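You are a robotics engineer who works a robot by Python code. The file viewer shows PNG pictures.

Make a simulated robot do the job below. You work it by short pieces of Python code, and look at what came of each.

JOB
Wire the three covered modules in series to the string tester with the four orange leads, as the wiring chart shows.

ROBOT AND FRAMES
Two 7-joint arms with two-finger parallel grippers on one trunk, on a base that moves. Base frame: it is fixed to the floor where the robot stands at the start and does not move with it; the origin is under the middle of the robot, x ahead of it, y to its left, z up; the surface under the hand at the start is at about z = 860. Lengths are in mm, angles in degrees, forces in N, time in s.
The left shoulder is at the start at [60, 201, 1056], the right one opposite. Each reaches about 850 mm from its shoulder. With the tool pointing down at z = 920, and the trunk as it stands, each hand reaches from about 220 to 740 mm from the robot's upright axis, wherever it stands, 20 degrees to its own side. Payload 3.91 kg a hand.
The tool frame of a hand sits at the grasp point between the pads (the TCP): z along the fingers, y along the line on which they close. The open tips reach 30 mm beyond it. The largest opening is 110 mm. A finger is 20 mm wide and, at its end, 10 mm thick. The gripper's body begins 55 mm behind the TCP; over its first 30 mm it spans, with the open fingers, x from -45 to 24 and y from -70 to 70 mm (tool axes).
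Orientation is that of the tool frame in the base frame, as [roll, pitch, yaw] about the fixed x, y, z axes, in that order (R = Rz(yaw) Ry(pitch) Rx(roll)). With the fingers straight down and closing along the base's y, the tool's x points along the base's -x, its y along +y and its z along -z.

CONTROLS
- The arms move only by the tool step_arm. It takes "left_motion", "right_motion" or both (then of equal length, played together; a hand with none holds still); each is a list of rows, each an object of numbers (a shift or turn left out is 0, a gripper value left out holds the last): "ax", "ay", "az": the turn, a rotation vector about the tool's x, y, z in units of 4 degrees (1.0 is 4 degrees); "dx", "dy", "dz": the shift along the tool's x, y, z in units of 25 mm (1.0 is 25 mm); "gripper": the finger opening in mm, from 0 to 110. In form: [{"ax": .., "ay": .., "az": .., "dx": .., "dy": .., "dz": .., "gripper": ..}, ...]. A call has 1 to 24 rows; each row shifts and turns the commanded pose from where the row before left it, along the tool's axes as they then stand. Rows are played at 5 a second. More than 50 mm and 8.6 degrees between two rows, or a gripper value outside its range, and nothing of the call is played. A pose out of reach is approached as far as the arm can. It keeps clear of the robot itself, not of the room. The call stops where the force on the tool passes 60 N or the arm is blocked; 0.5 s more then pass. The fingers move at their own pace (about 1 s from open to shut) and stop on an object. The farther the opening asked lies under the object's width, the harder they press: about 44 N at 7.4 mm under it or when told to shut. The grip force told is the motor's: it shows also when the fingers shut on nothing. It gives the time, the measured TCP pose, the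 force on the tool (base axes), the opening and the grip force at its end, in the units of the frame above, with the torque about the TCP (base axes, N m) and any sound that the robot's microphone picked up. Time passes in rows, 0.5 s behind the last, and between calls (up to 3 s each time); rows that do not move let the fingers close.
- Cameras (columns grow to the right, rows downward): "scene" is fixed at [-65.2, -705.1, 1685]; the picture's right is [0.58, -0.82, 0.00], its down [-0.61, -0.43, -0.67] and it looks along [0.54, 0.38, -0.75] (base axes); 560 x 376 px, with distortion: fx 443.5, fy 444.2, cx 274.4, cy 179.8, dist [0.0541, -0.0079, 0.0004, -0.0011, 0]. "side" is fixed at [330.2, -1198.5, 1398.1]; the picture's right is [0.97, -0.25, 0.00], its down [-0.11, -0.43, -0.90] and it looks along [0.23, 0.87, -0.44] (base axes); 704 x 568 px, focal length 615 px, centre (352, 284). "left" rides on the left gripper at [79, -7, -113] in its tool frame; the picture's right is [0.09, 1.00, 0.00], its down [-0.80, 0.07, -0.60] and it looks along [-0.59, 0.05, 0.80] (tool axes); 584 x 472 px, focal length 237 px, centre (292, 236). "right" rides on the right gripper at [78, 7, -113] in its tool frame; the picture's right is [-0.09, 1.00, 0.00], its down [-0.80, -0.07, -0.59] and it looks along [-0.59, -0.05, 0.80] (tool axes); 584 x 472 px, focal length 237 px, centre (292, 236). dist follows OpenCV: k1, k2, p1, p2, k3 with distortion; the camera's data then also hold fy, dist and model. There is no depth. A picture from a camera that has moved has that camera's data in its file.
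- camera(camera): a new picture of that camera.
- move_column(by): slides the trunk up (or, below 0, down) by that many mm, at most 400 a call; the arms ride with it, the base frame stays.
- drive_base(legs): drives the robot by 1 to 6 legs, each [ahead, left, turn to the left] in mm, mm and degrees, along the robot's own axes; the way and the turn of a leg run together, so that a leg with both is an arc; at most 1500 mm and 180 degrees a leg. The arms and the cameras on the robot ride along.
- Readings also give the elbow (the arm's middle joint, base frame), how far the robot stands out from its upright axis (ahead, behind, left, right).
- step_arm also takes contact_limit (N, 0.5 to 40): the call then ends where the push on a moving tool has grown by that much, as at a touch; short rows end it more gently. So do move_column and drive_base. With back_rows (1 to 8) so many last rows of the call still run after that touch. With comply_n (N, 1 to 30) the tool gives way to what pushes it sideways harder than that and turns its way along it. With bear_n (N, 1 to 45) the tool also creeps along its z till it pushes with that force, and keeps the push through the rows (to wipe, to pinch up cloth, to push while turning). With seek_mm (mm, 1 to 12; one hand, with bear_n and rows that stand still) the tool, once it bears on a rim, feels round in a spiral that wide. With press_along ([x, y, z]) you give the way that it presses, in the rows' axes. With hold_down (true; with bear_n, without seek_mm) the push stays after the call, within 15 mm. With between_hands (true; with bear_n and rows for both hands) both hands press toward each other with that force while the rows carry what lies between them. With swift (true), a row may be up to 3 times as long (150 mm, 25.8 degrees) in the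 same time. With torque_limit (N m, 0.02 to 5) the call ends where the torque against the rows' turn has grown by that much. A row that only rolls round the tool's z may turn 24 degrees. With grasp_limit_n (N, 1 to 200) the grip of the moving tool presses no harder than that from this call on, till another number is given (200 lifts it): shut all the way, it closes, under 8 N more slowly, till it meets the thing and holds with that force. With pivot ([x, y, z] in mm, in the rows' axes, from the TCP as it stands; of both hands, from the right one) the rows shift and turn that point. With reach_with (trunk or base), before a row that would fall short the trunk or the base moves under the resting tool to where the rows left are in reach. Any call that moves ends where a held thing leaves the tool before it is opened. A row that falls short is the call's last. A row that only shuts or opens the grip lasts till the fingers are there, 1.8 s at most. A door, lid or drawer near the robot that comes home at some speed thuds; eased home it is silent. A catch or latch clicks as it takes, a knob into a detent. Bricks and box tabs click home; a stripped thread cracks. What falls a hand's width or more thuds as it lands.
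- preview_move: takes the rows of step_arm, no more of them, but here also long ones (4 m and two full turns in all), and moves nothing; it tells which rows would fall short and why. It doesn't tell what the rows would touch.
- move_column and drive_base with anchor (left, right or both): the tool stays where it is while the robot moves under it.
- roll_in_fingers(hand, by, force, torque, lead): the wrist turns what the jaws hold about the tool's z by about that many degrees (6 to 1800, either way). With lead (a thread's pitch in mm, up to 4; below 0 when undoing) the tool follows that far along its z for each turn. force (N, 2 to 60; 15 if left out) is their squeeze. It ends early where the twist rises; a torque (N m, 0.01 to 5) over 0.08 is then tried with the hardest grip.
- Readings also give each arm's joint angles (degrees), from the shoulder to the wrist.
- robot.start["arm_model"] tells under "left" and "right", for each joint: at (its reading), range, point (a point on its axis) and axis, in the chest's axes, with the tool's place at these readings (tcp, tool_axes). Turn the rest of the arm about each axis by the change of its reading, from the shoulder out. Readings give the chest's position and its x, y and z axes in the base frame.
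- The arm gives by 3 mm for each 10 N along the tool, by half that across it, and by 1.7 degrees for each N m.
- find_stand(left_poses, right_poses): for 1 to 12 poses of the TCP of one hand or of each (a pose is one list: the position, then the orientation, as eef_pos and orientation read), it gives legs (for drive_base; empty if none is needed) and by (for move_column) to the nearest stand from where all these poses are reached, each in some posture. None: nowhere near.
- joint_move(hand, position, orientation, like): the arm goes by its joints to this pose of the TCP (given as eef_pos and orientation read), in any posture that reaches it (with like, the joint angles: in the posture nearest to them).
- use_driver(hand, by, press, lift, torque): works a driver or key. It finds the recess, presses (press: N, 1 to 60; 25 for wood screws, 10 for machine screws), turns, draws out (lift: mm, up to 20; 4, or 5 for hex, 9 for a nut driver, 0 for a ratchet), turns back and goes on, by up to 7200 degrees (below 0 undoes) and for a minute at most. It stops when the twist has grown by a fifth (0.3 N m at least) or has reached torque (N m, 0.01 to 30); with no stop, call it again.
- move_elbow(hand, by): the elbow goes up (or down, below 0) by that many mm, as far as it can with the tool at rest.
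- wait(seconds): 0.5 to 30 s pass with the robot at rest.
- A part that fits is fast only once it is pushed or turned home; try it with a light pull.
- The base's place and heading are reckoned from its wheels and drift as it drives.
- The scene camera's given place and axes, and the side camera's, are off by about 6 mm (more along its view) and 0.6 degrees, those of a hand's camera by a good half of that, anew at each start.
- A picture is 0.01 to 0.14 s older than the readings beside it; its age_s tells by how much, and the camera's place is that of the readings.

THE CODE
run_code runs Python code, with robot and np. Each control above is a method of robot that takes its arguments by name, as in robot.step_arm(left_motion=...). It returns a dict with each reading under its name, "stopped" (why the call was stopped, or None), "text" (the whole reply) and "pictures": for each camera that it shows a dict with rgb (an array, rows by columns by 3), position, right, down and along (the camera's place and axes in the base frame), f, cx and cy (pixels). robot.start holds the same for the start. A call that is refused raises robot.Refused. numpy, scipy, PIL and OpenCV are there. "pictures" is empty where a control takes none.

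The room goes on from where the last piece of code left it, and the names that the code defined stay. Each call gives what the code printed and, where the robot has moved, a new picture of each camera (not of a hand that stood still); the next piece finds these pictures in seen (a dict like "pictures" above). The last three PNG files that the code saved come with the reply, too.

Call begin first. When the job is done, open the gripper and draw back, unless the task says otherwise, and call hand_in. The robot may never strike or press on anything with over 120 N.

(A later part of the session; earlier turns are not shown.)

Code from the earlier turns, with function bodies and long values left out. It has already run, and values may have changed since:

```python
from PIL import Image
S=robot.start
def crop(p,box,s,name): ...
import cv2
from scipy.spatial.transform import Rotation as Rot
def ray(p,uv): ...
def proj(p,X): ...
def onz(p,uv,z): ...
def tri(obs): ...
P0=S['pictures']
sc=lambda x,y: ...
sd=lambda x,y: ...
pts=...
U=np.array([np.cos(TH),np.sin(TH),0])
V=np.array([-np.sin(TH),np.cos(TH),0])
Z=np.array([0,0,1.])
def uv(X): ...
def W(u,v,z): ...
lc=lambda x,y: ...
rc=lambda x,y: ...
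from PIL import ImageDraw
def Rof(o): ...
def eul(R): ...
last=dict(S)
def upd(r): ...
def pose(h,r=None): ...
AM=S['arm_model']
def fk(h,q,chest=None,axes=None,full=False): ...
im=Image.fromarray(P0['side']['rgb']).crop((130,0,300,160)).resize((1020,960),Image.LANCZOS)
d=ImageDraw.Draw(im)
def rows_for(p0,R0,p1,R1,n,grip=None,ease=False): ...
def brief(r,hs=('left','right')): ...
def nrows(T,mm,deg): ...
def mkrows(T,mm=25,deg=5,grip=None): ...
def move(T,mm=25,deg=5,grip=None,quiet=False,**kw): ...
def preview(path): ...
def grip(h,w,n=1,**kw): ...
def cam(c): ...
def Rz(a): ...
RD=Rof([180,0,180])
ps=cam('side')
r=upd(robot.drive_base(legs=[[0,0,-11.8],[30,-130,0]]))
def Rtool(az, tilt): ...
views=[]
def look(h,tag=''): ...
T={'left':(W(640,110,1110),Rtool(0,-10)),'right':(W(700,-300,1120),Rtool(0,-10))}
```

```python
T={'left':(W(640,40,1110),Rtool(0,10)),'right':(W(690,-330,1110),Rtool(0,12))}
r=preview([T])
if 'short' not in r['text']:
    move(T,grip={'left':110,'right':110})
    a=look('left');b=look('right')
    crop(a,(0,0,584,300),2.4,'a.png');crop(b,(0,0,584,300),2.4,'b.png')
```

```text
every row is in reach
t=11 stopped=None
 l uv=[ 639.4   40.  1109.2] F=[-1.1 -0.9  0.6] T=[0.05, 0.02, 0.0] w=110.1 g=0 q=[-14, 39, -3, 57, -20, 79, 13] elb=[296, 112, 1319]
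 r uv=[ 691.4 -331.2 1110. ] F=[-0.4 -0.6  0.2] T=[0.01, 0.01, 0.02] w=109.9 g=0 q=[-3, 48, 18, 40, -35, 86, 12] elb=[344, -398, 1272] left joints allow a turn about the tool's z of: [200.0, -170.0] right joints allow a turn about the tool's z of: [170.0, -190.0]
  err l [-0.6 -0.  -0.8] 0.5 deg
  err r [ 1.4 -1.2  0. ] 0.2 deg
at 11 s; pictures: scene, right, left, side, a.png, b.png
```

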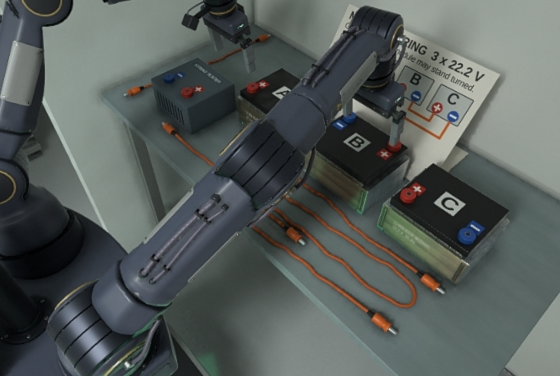

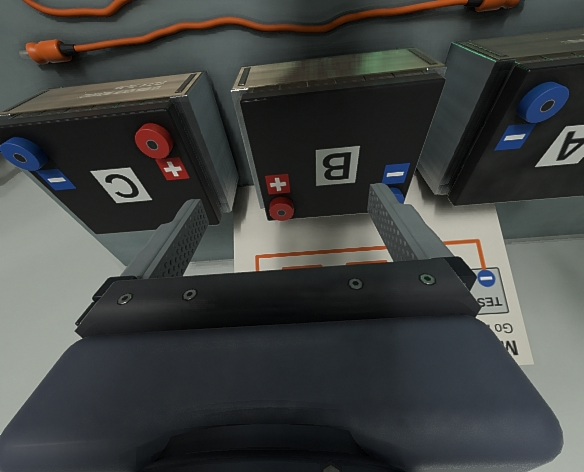

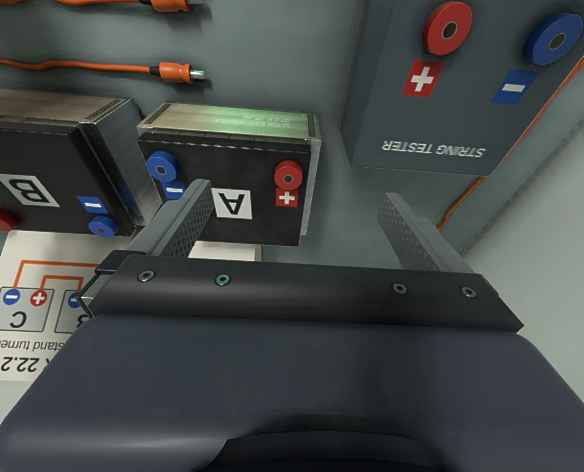

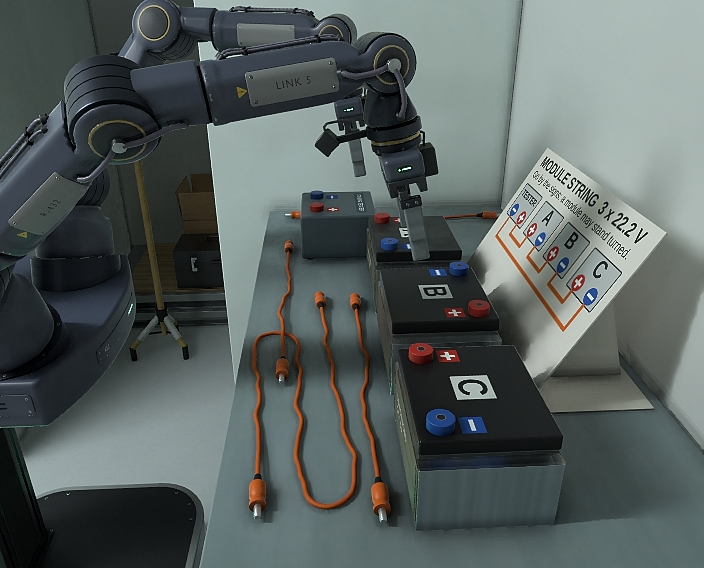

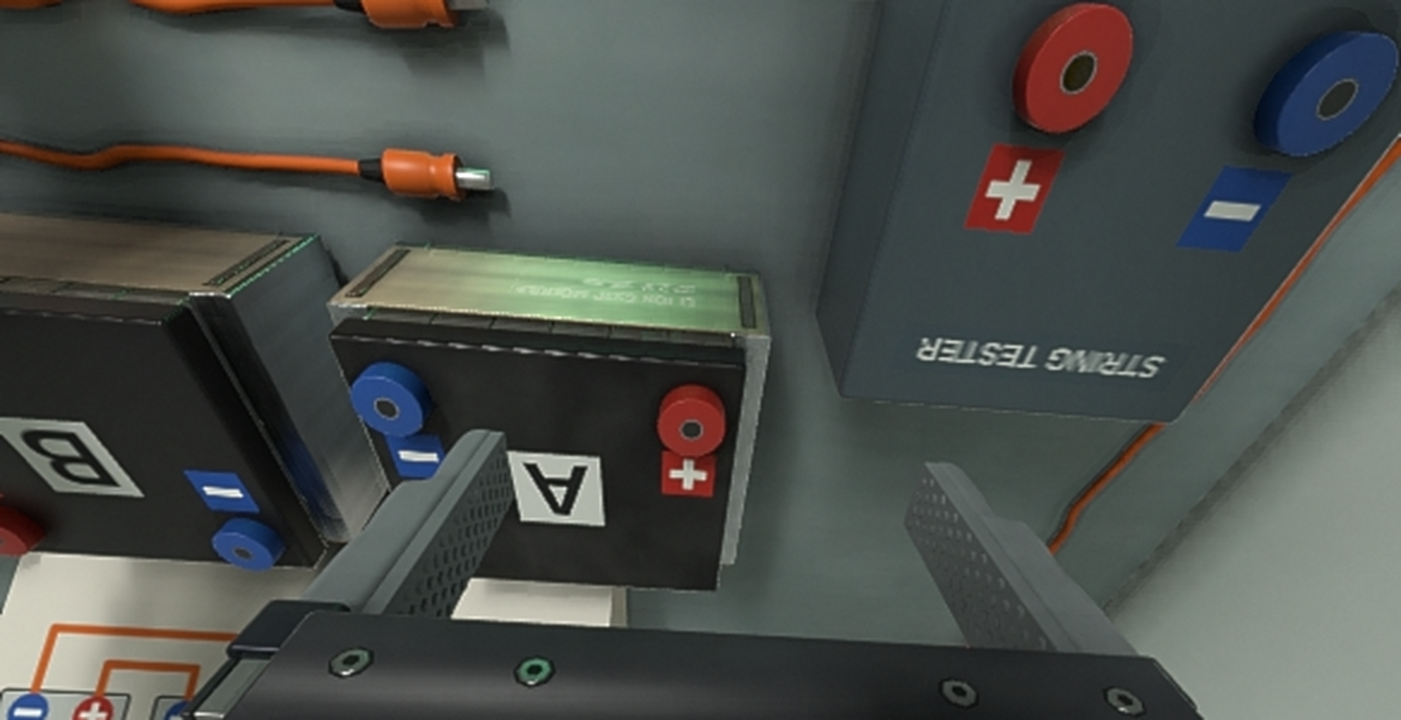

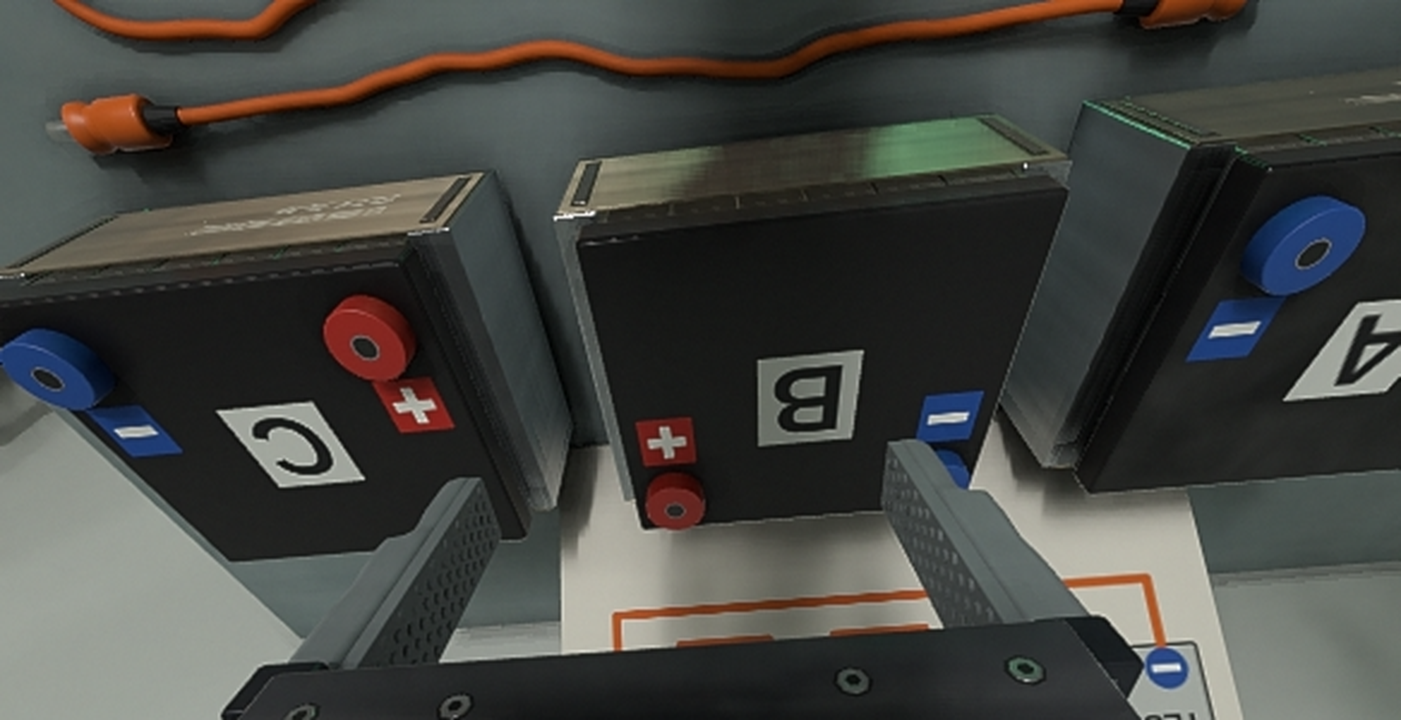

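```python
seq=[{'left':(W(600,110,1090),Rtool(0,0)),'right':(W(680,-450,1090),Rtool(-25,10))},
{'left':(W(640,-20,1090),Rtool(-45,15)),'right':(W(660,-470,1100),Rtool(-70,10))},
{'left':(W(620,120,1100),Rtool(50,10)),'right':(W(720,-270,1080),Rtool(0,18))},
{'left':(W(560,150,1120),Rtool(0,15)),'right':(W(690,-220,1090),Rtool(50,15))},
{'left':(W(700,40,1070),Rtool(0,25)),'right':(W(720,-360,1060),Rtool(10,40))},
{'left':(W(700,-90,1080),Rtool(-25,30)),'right':(W(660,-480,1080),Rtool(30,20))},
]
for T in seq:
    r=robot.preview_move(**{h+'_motion':rows_for(*pose(h),*T[h],1) for h in T})
    if 'short' in r['text']: print(r['text']);continue
    r=move(T,mm=30,deg=6)
    if r['stopped']: break
    look('left');look('right')
print(len(views))
def mosaic(ims,cols,name):
    h,w=ims[0].shape[:2];rows=(len(ims)+cols-1)//cols;M=np.zeros((rows*h,cols*w,3),np.uint8)
    for i,m in enumerate(ims): M[i//cols*h:i//cols*h+h,i%cols*w:i%cols*w+w]=m
    Image.fromarray(M).save(name)
mosaic([v['rgb'][:290] for v in views],3,'a.png')
```

```text
t=13 stopped=None
 l uv=[ 597.   109.6 1092.8] F=[-0.4 -1.2 -0.5] T=[0.02, 0.0, 0.03] w=110.1 g=0 q=[-8, 35, -4, 61, -18, 85, 6] elb=[283, 142, 1326]
 r uv=[ 678.5 -449.6 1091.7] F=[-0.1 -0.  -0.1] T=[-0.03, -0.05, -0.03] w=109.9 g=0 q=[7, 46, 14, 40, -35, 86, 26] elb=[336, -439, 1266] left joints allow a turn about the tool's z of: [190.0, -180.0] right joints allow a turn about the tool's z of: [150.0, -200.0]
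  err l [-3.  -0.4  2.8] 0.5 deg
  err r [-1.5  0.4  1.7] 0.5 deg
t=15 stopped=None
 l uv=[ 640.8  -20.4 1088.3] F=[ 0.4 -0.7 -0.1] T=[0.01, 0.03, 0.02] w=110.1 g=0 q=[-10, 41, 9, 59, -18, 73, -27] elb=[310, 123, 1308]
 r uv=[ 661.9 -469.9 1097.9] F=[-0.9  0.1 -0.2] T=[-0.02, -0.02, -0.01] w=109.9 g=0 q=[3, 46, 5, 37, -33, 92, 67] elb=[337, -424, 1270] left joints allow a turn about the tool's z of: [160.0, -220.0] right joints allow a turn about the tool's z of: [110.0, -240.0]
  err l [ 0.8 -0.4 -1.7] 0.3 deg
  err r [ 1.9  0.1 -2.1] 0.5 deg
t=19 stopped=None
 l uv=[ 620.7  121.2 1099.4] F=[ 0.8 -0.   0.7] T=[-0.01, 0.01, 0.01] w=110.1 g=0 q=[-16, 37, -17, 60, -18, 79, 55] elb=[282, 112, 1331]
 r uv=[ 719.2 -270.5 1080.3] F=[-0.1  0.1 -0.2] T=[0.01, -0.02, 0.01] w=109.9 g=0 q=[-7, 53, 18, 41, -39, 76, 19] elb=[359, -371, 1257] left joints allow a turn about the tool's z of: [240.0, -150.0] right joints allow a turn about the tool's z of: [160.0, -190.0]
  err l [ 0.7  1.2 -0.6] 0.2 deg
  err r [-0.8 -0.5  0.3] 0.3 deg
t=21 stopped=None
 l uv=[ 559.5  149.5 1120.9] F=[-0.8 -0.4 -0.3] T=[0.01, 0.01, -0.01] w=110.1 g=0 q=[-8, 18, -7, 80, -19, 67, 3] elb=[195, 168, 1362]
 r uv=[ 690.3 -218.7 1089.9] F=[-0.3 -0.4  0.2] T=[-0.01, 0.01, -0.01] w=109.9 g=0 q=[-5, 55, 31, 39, -37, 84, -28] elb=[366, -378, 1246] left joints allow a turn about the tool's z of: [180.0, -220.0] right joints allow a turn about the tool's z of: [210.0, -150.0]
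  err l [-0.5 -0.5  0.9] 0.5 deg
  err r [ 0.3  1.3 -0.1] 0.3 deg
t=23 stopped=None
 l uv=[ 700.5   41.3 1068.9] F=[ 0.6 -0.2  0.2] T=[0.02, -0.01, 0.04] w=110.1 g=0 q=[-14, 42, -7, 61, -22, 56, 15] elb=[313, 105, 1309]
 r uv=[ 720.6 -361.  1058.4] F=[-0.8  0.2 -0.1] T=[-0.02, 0.01, -0.03] w=109.9 g=0 q=[11, 38, 20, 72, -38, 36, 7] elb=[295, -457, 1289] left joints allow a turn about the tool's z of: [200.0, -190.0] right joints allow a turn about the tool's z of: [220.0, -190.0]
  err l [ 0.5  1.3 -1.1] 0.4 deg
  err r [ 0.6 -1.  -1.6] 0.1 deg
t=25 stopped=None
 l uv=[ 700.4  -89.6 1082.6] F=[ 0.1 -0.9 -0.3] T=[-0.02, -0.02, 0.0] w=110.1 g=0 q=[-18, 46, 3, 59, -20, 52, -1] elb=[321, 83, 1299]
 r uv=[ 657.7 -479.7 1081.3] F=[-0.1 -0.3  0.7] T=[0.0, -0.01, -0.05] w=109.9 g=0 q=[26, 39, 32, 54, -29, 74, -32] elb=[284, -510, 1269] left joints allow a turn about the tool's z of: [180.0, -200.0] right joints allow a turn about the tool's z of: [220.0, -150.0]
  err l [0.4 0.4 2.6] 0.1 deg
  err r [-2.3  0.3  1.3] 0.4 deg
14
at 25 s; pictures: scene, right, left, side, a.png
```

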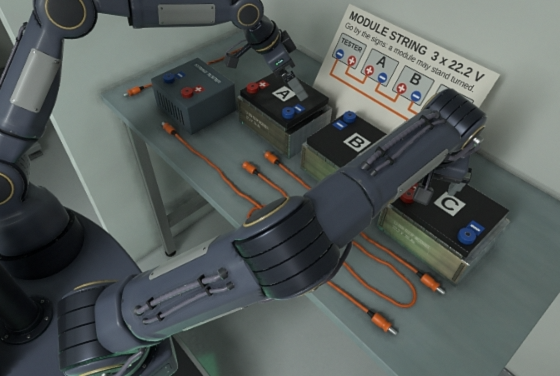

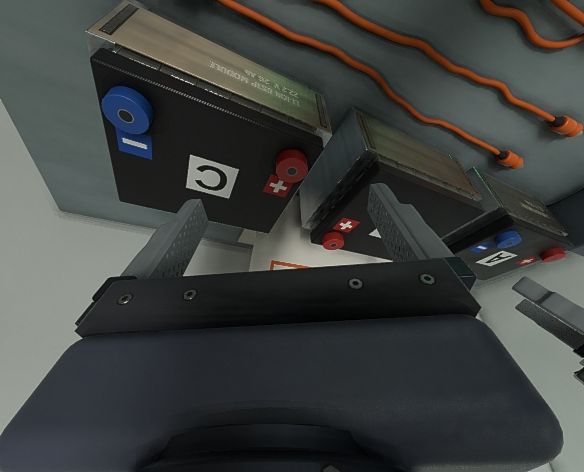

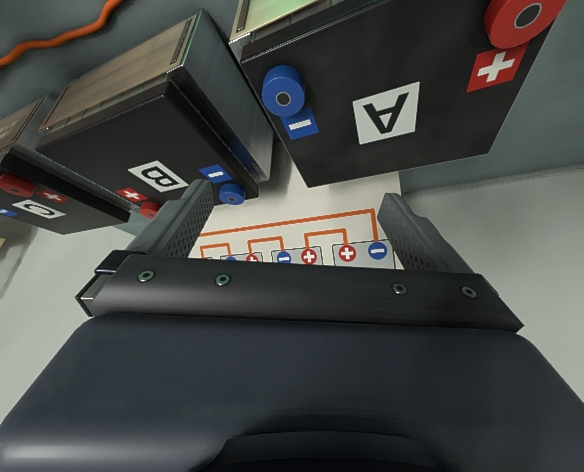

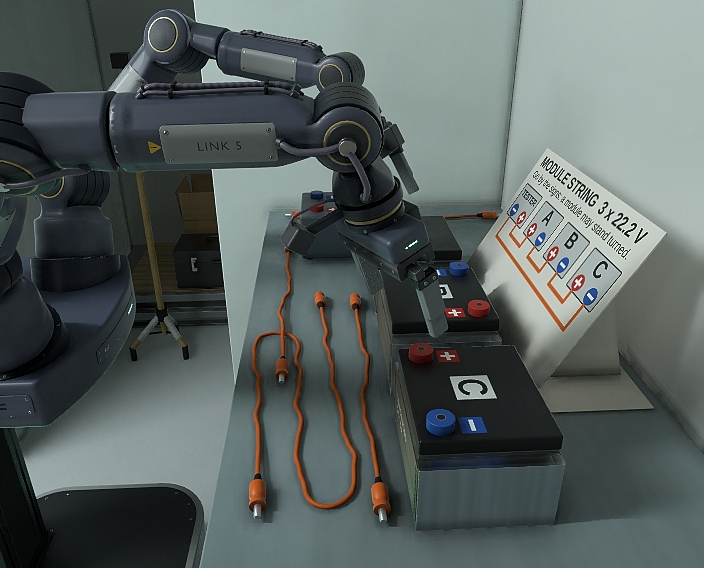

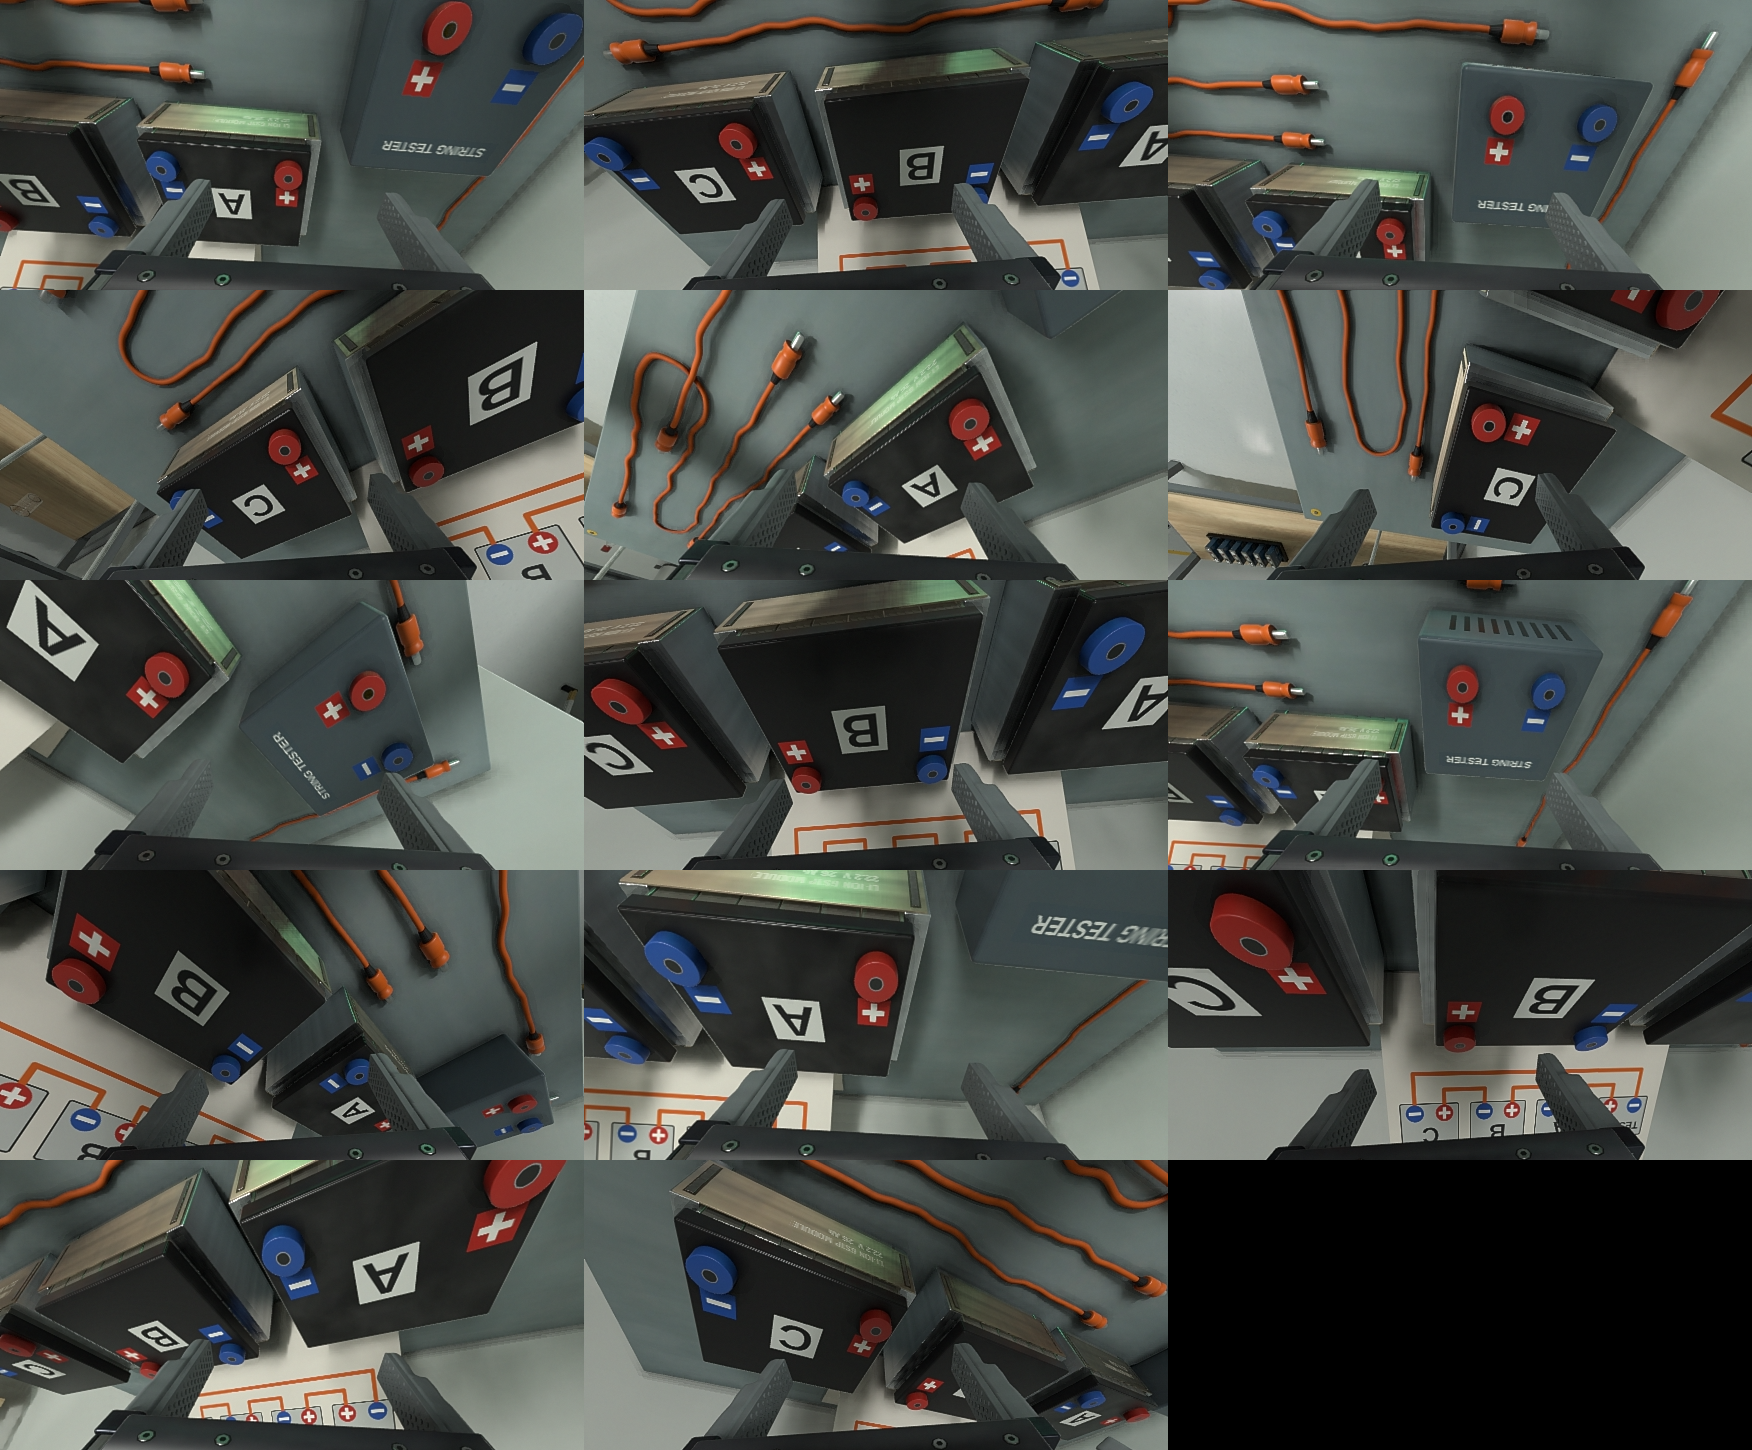

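```python
SK={k:tri([(P0['scene'],sc(*a)),(P0['side'],sd(*b))])[0] for k,(a,b) in list(pts.items())[:8]}
def projN(p,X):
    d=X-p['position'];c=np.stack([d@p['right'],d@p['down'],d@p['along']],-1)
    if p.get('dist') is not None:
        K=np.array([[p['f'],0,p['cx']],[0,p.get('fy',p['f']),p['cy']],[0,0,1.]])
        return cv2.projectPoints(c.reshape(-1,3),np.zeros(3),np.zeros(3),K,np.array(p['dist'],float))[0].reshape(X.shape[:-1]+(2,))
    z=np.where(c[...,2]>1,c[...,2],1e-3)
    return np.stack([p['cx']+p['f']*c[...,0]/z,p['cy']+p['f']*c[...,1]/z],-1)
def rect(p,C,hw,hh,res,e1=None,e2=None):
    # plane picture: right = e1 (default -V), down = e2 (default -U)
    e1=-V if e1 is None else e1;e2=-U if e2 is None else e2
    a=np.arange(-hw,hw+1e-6,res);b=np.arange(-hh,hh+1e-6,res)
    X=C+a[None,:,None]*e1+b[:,None,None]*e2
    m=projN(p,X).astype(np.float32)
    return cv2.remap(p['rgb'],m[...,0],m[...,1],cv2.INTER_CUBIC),X
def detect(p,k,C=None):
    C=SK[k] if C is None else C
    u=proj(p,C);H,Wd=p['rgb'].shape[:2]
    if (C-p['position'])@p['along']<30 or not(6<u[0]<Wd-6 and 6<u[1]<(262 if 'hand' in p else H)): return None
    res=.25;im,X=rect(p,C,26,26,res);f=im.astype(np.float32)
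    c=(f[...,0]-f[...,1]) if k[1]=='+' else (f[...,2]-f[...,0])
    c=np.clip(c/max(np.percentile(c,90),25),0,1)
    g=np.arange(-40,41)*res;rr=np.hypot(*np.meshgrid(g,g))
    t=np.where(rr<5.2,-1./np.sum(rr<5.2),np.where((rr>5.8)&(rr<10),1./np.sum((rr>5.8)&(rr<10)),0)).astype(np.float32)
    s=cv2.filter2D(c,-1,t);s[:40]=s[-40:]=0;s[:,:40]=s[:,-40:]=0
    s=cv2.GaussianBlur(s,(0,0),2)
    i,j=np.unravel_index(s.argmax(),s.shape)
    cv2.circle(im,(int(j),int(i)),22,(0,255,0),1)
    return dict(uv=proj(p,X[i,j]),X=X[i,j],score=float(s[i,j]),im=im)
obs=[];ims=[]
for n,v in enumerate(views):
    for k in SK:
        d=detect(v,k)
        if d and d['score']>.4:
            obs.append((n,k,d['uv'],d['score']));cv2.putText(d['im'],'%d %s %.2f'%(n,k,d['score']),(2,16),0,.55,(255,255,0),1);ims.append(d['im'])
mosaic(ims,9,'a.png');print(len(obs))
```

```text
48
at 25 s; pictures: a.png
```

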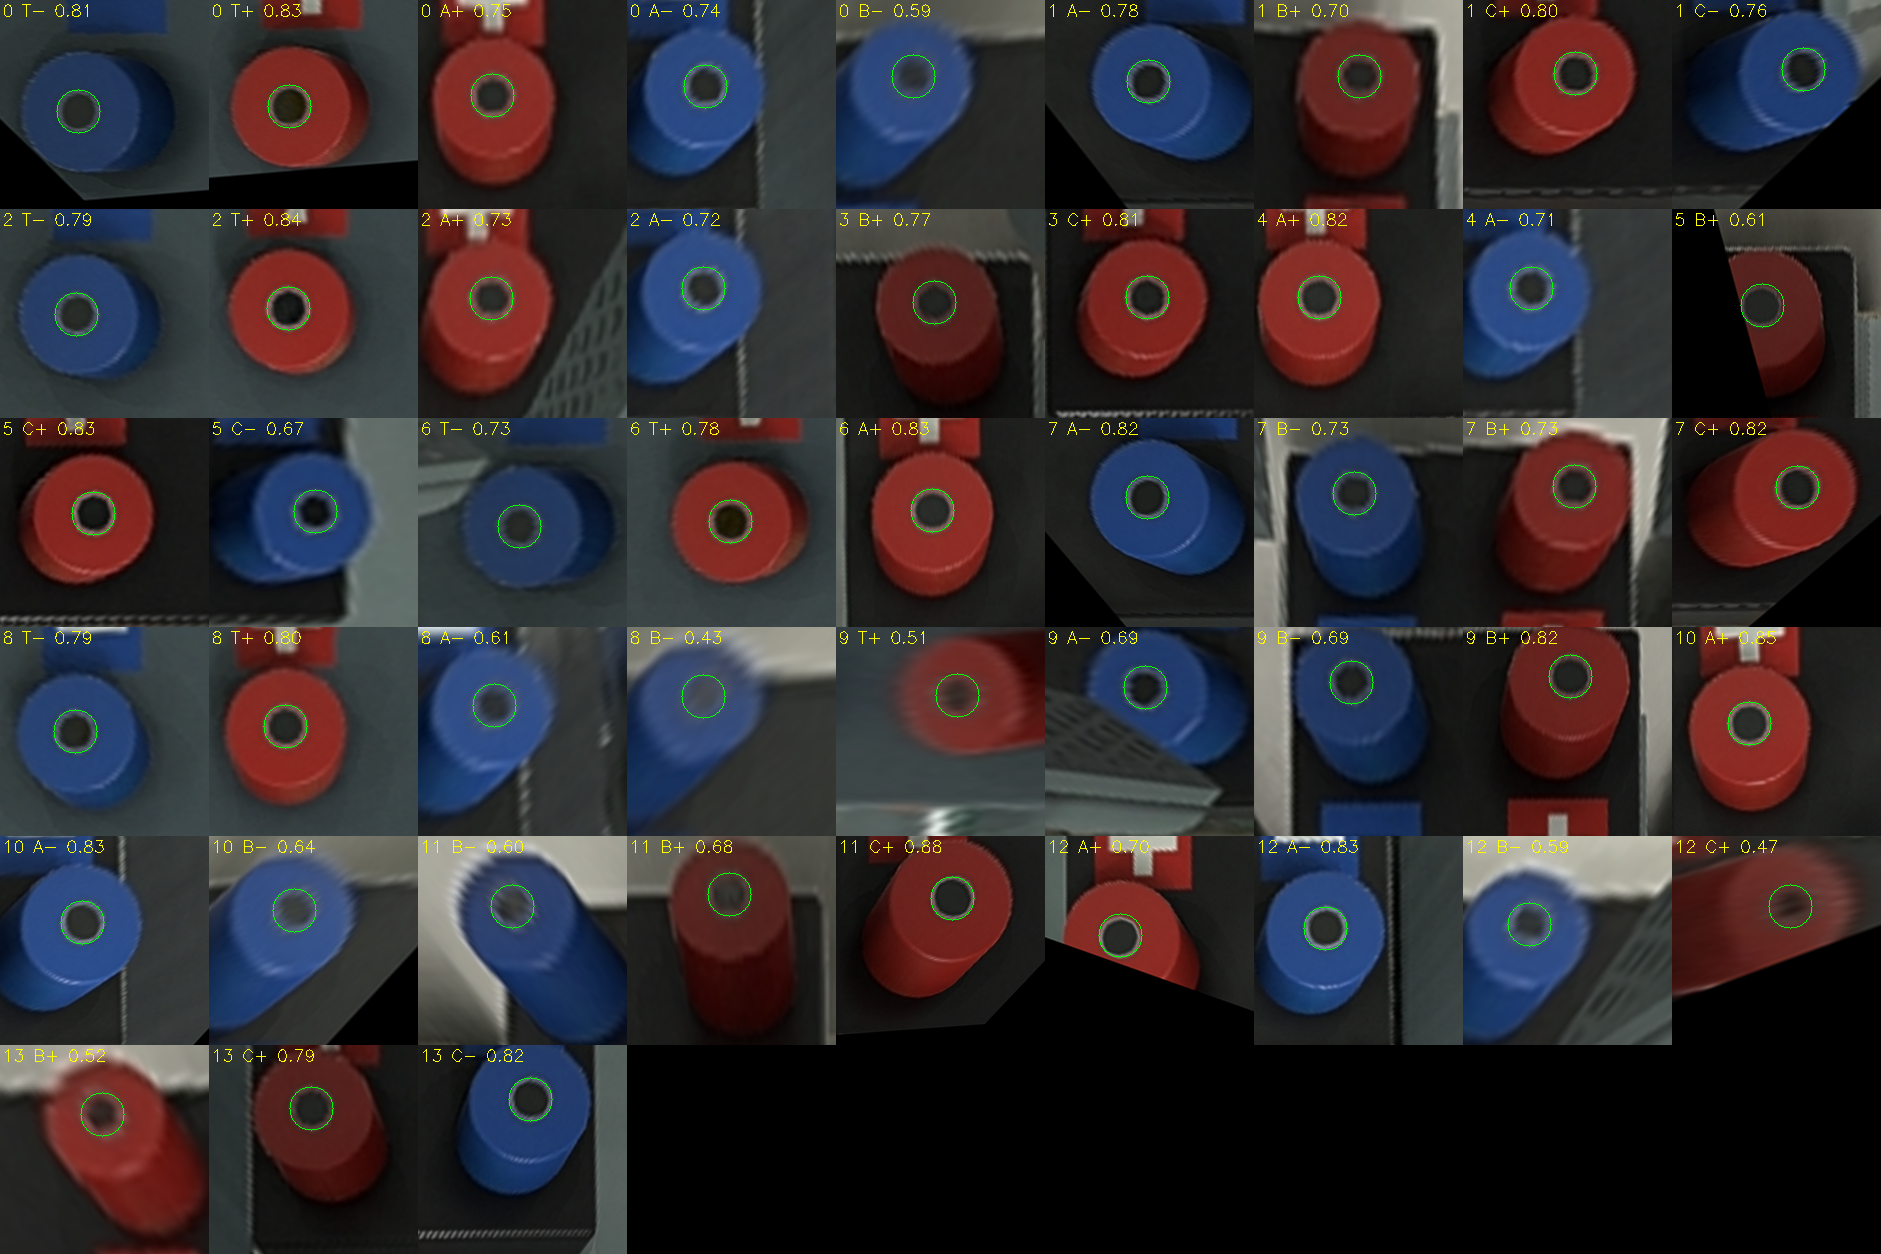

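```python
from scipy.optimize import least_squares
keys=list(SK)
CAL={'left':np.zeros(6),'right':np.zeros(6)}
def corr(p,c=None,extra=None):
    c=CAL[p['hand']] if c is None else c
    Rc=np.column_stack([p['right'],p['down'],p['along']]);q=dict(p)
    q['position']=np.array(p['position'])+Rc@c[:3];Rn=Rc@Rot.from_rotvec(np.radians(c[3:6])).as_matrix()
    if extra is not None:
        q['position']=q['position']+extra[:3];Rn=Rot.from_rotvec(np.radians(extra[3:])).as_matrix()@Rn
    q['right'],q['down'],q['along']=Rn.T;return q
nv=len(views)
def res(x,parts=False):
    cal={'left':x[:6],'right':x[6:12]};P=x[12:36].reshape(8,3);E=x[36:].reshape(nv,6);r=[]
    cv=[corr(v,cal[v['hand']],E[i]) for i,v in enumerate(views)]
    for n,k,u,s in obs: r+=list((proj(cv[n],P[keys.index(k)])-u)/.25)
    if parts: return np.array(r)*.25
    r+=list(x[:12]/np.array([2.5,2.5,2.5,.3,.3,.3]*2))
    r+=list((E/np.array([.4,.4,.4,.07,.07,.07])).ravel())
    r+=list((P[2:,2]-P[2:,2].mean())/.2)+[(P[0,2]-P[1,2])/.2]
    return np.array(r)
x0=np.r_[np.zeros(12),np.array([SK[k] for k in keys]).ravel(),np.zeros(6*nv)]
sol=least_squares(res,x0,loss='soft_l1')
x=sol.x;np.set_printoptions(precision=2)
print('cal',x[:6],x[6:12]);print('rms px',np.sqrt(np.mean(res(x,True)**2)))
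cov=np.linalg.inv(sol.jac.T@sol.jac);sd_=np.sqrt(np.diag(cov));print('sd',sd_[:12])
for i,k in enumerate(keys): print(k,uv(x[12+3*i:15+3*i]),sd_[12+3*i:15+3*i])
print(x[36:].reshape(nv,6))
```

```text
cal [-3.12  2.31  3.59 -0.15 -0.22  0.66] [ 4.21 -0.89  0.42 -0.16  0.07  0.37]
rms px 0.08889020810083074
sd [0.61 0.98 0.68 0.14 0.09 0.09 0.51 0.92 0.69 0.1  0.09 0.08]
T- [561.05 230.05 973.01] [0.75 0.88 1.19]
T+ [560.95 145.9  972.98] [0.62 0.67 1.18]
A+ [689.62  33.94 986.57] [0.52 0.56 0.96]
A- [ 689.66 -100.41  986.51] [0.41 0.52 0.94]
B- [ 789.38 -211.14  986.65] [0.52 0.51 0.95]
B+ [ 789.53 -344.87  986.6 ] [0.56 0.46 0.95]
C+ [ 690.06 -455.47  986.51] [0.51 0.51 0.95]
C- [ 690.24 -588.81  986.62] [0.67 0.74 0.96]
[[ 0.15 -0.18 -0.24 -0.02 -0.01 -0.01]
 [-0.13 -0.23  0.1  -0.05  0.    0.04]
 [-0.34  0.06  0.81 -0.03  0.01 -0.02]
 [ 0.56 -0.57  0.21 -0.04 -0.07 -0.03]
 [ 0.31  0.1  -0.09  0.03 -0.02  0.01]
 [-0.1   0.19  0.23  0.01  0.    0.04]
 [ 0.28  0.41  0.16  0.04 -0.03  0.  ]
 [-0.19 -0.05 -0.33  0.02  0.03 -0.03]
 [-0.21 -0.6   0.06 -0.07  0.02 -0.  ]
 [-0.35  0.6  -0.06  0.05  0.03  0.  ]
 [-0.06 -0.09 -0.24  0.02  0.02 -0.03]
 [ 0.11 -0.25 -0.73 -0.03  0.06 -0.02]
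 [ 0.16  0.16 -0.05  0.04 -0.02  0.06]
 [-0.04  0.38  0.17  0.05 -0.02 -0.01]]
at 25 s; pictures: none, as the robot has not moved
```

```python
CAL['left']=x[:6].copy();CAL['right']=x[6:12].copy()
for i,k in enumerate(keys): SK[k]=x[12+3*i:15+3*i].copy()
def grid(im,C,hw,hh,res,step=10,lab=True):
    # ticks in u,v for a default rect()
    im=im.copy();c=uv(C)
    for v in np.arange(np.ceil((c[1]-hw)/step)*step,c[1]+hw,step):
        x=int(round((c[1]+hw-v)/res));cv2.line(im,(x,0),(x,8),(255,255,0),1);cv2.line(im,(x,im.shape[0]-8),(x,im.shape[0]),(255,255,0),1)
        if lab: cv2.putText(im,'%d'%v,(x-14,22),0,.4,(255,255,0),1)
    for u in np.arange(np.ceil((c[0]-hh)/step)*step,c[0]+hh,step):
        y=int(round((c[0]+hh-u)/res));cv2.line(im,(0,y),(8,y),(255,255,0),1)
        if lab: cv2.putText(im,'%d'%u,(10,y+4),0,.4,(255,255,0),1)
    return im
ims=[]
for n,C in[(0,W(628,-102,871)),(2,W(628,-102,871)),(4,W(628,-102,871)),(9,W(628,-102,871)),(2,W(497,168,871)),(6,W(497,168,871))]:
    im,X=rect(corr(views[n]),C,50,28,.125);ims.append(grid(im,C,50,28,.125));print(n,uv(views[n]['position']))
mosaic(ims,2,'a.png')
```

```text
0 [ 542.06   34.54 1208.  ]
2 [ 518.67  102.61 1203.4 ]
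4 [ 562.18   49.33 1178.1 ]
9 [ 616.81 -295.36 1178.3 ]
2 [ 518.67  102.61 1203.4 ]
6 [ 563.45   41.22 1197.5 ]
at 25 s; pictures: a.png
```

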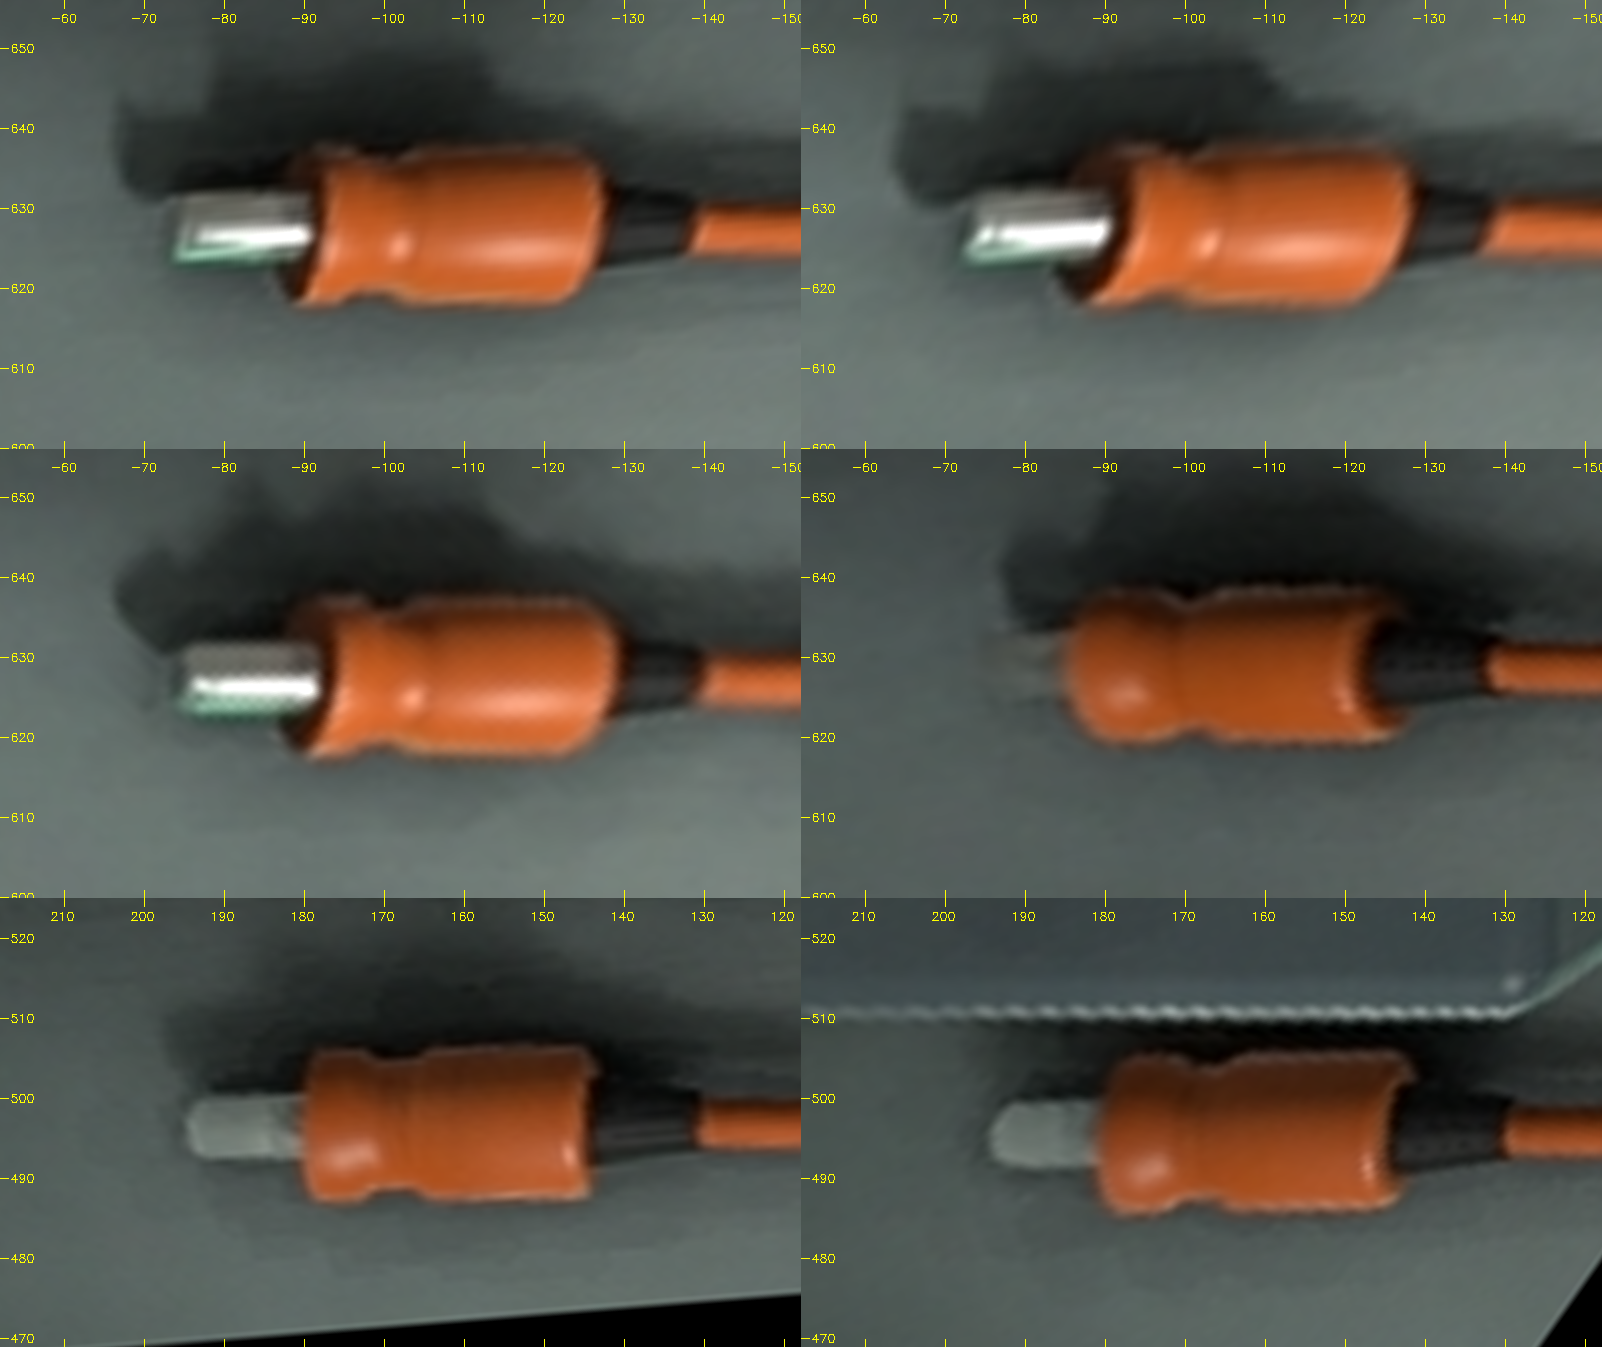

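```python
np.set_printoptions(precision=1)
GT=np.array([-4,0,24.])   # grip point in the tool
def Rpick(phi,al=45): return Rtool(phi+180,-al)
def at(G,R,g=GT): return (np.array(G,float)-R@g,R)
T1={'left':(W(520,120,1130),Rtool(-20,0)),'right':(W(540,-380,1100),Rtool(60,0))}
T2={'right':at(W(503,-308,870+70),Rpick(-90))}
r=preview([T1,{**T1,**T2}])
if 'short' not in r['text']:
    move(T1,mm=30,deg=6,grip={'right':45})
    move(T2)
    v=look('right');C=W(503,-312,869.5)
    im,X=rect(corr(v),C,60,35,.1);Image.fromarray(grid(im,C,60,35,.1)).save('a.png')
```

```text
every row is in reach
t=28 stopped=None
 l uv=[ 521.   121.9 1127.5] F=[ 0.6  0.7 -0.5] T=[-0.01, -0.01, 0.01] w=110.1 g=0 q=[-8, 21, -2, 76, -19, 86, -12] elb=[209, 159, 1356]
 r uv=[ 541.4 -380.7 1099.3] F=[ 0.5  0.2 -1. ] T=[0.06, 0.01, -0.05] w=45.2 g=0 q=[18, 28, 36, 75, -36, 88, -41] elb=[243, -478, 1318] left joints allow a turn about the tool's z of: [170.0, -240.0] right joints allow a turn about the tool's z of: [230.0, -140.0]
  err l [ 1.   1.9 -2.5] 0.1 deg
  err r [ 1.4 -0.7 -0.7] 0.4 deg
t=31 stopped=None
 r uv=[ 502.1 -294.5  961. ] F=[0.2 0.  0.3] T=[0.01, 0.02, 0.01] w=45.2 g=0 q=[-8, 51, 24, 92, -68, 97, -29] elb=[349, -370, 1271] right joints allow a turn about the tool's z of: [210.0, -140.0]
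  err r [-0.9 -0.7  1.2] 0.4 deg
at 31 s; pictures: scene, right, left, side, a.png
```

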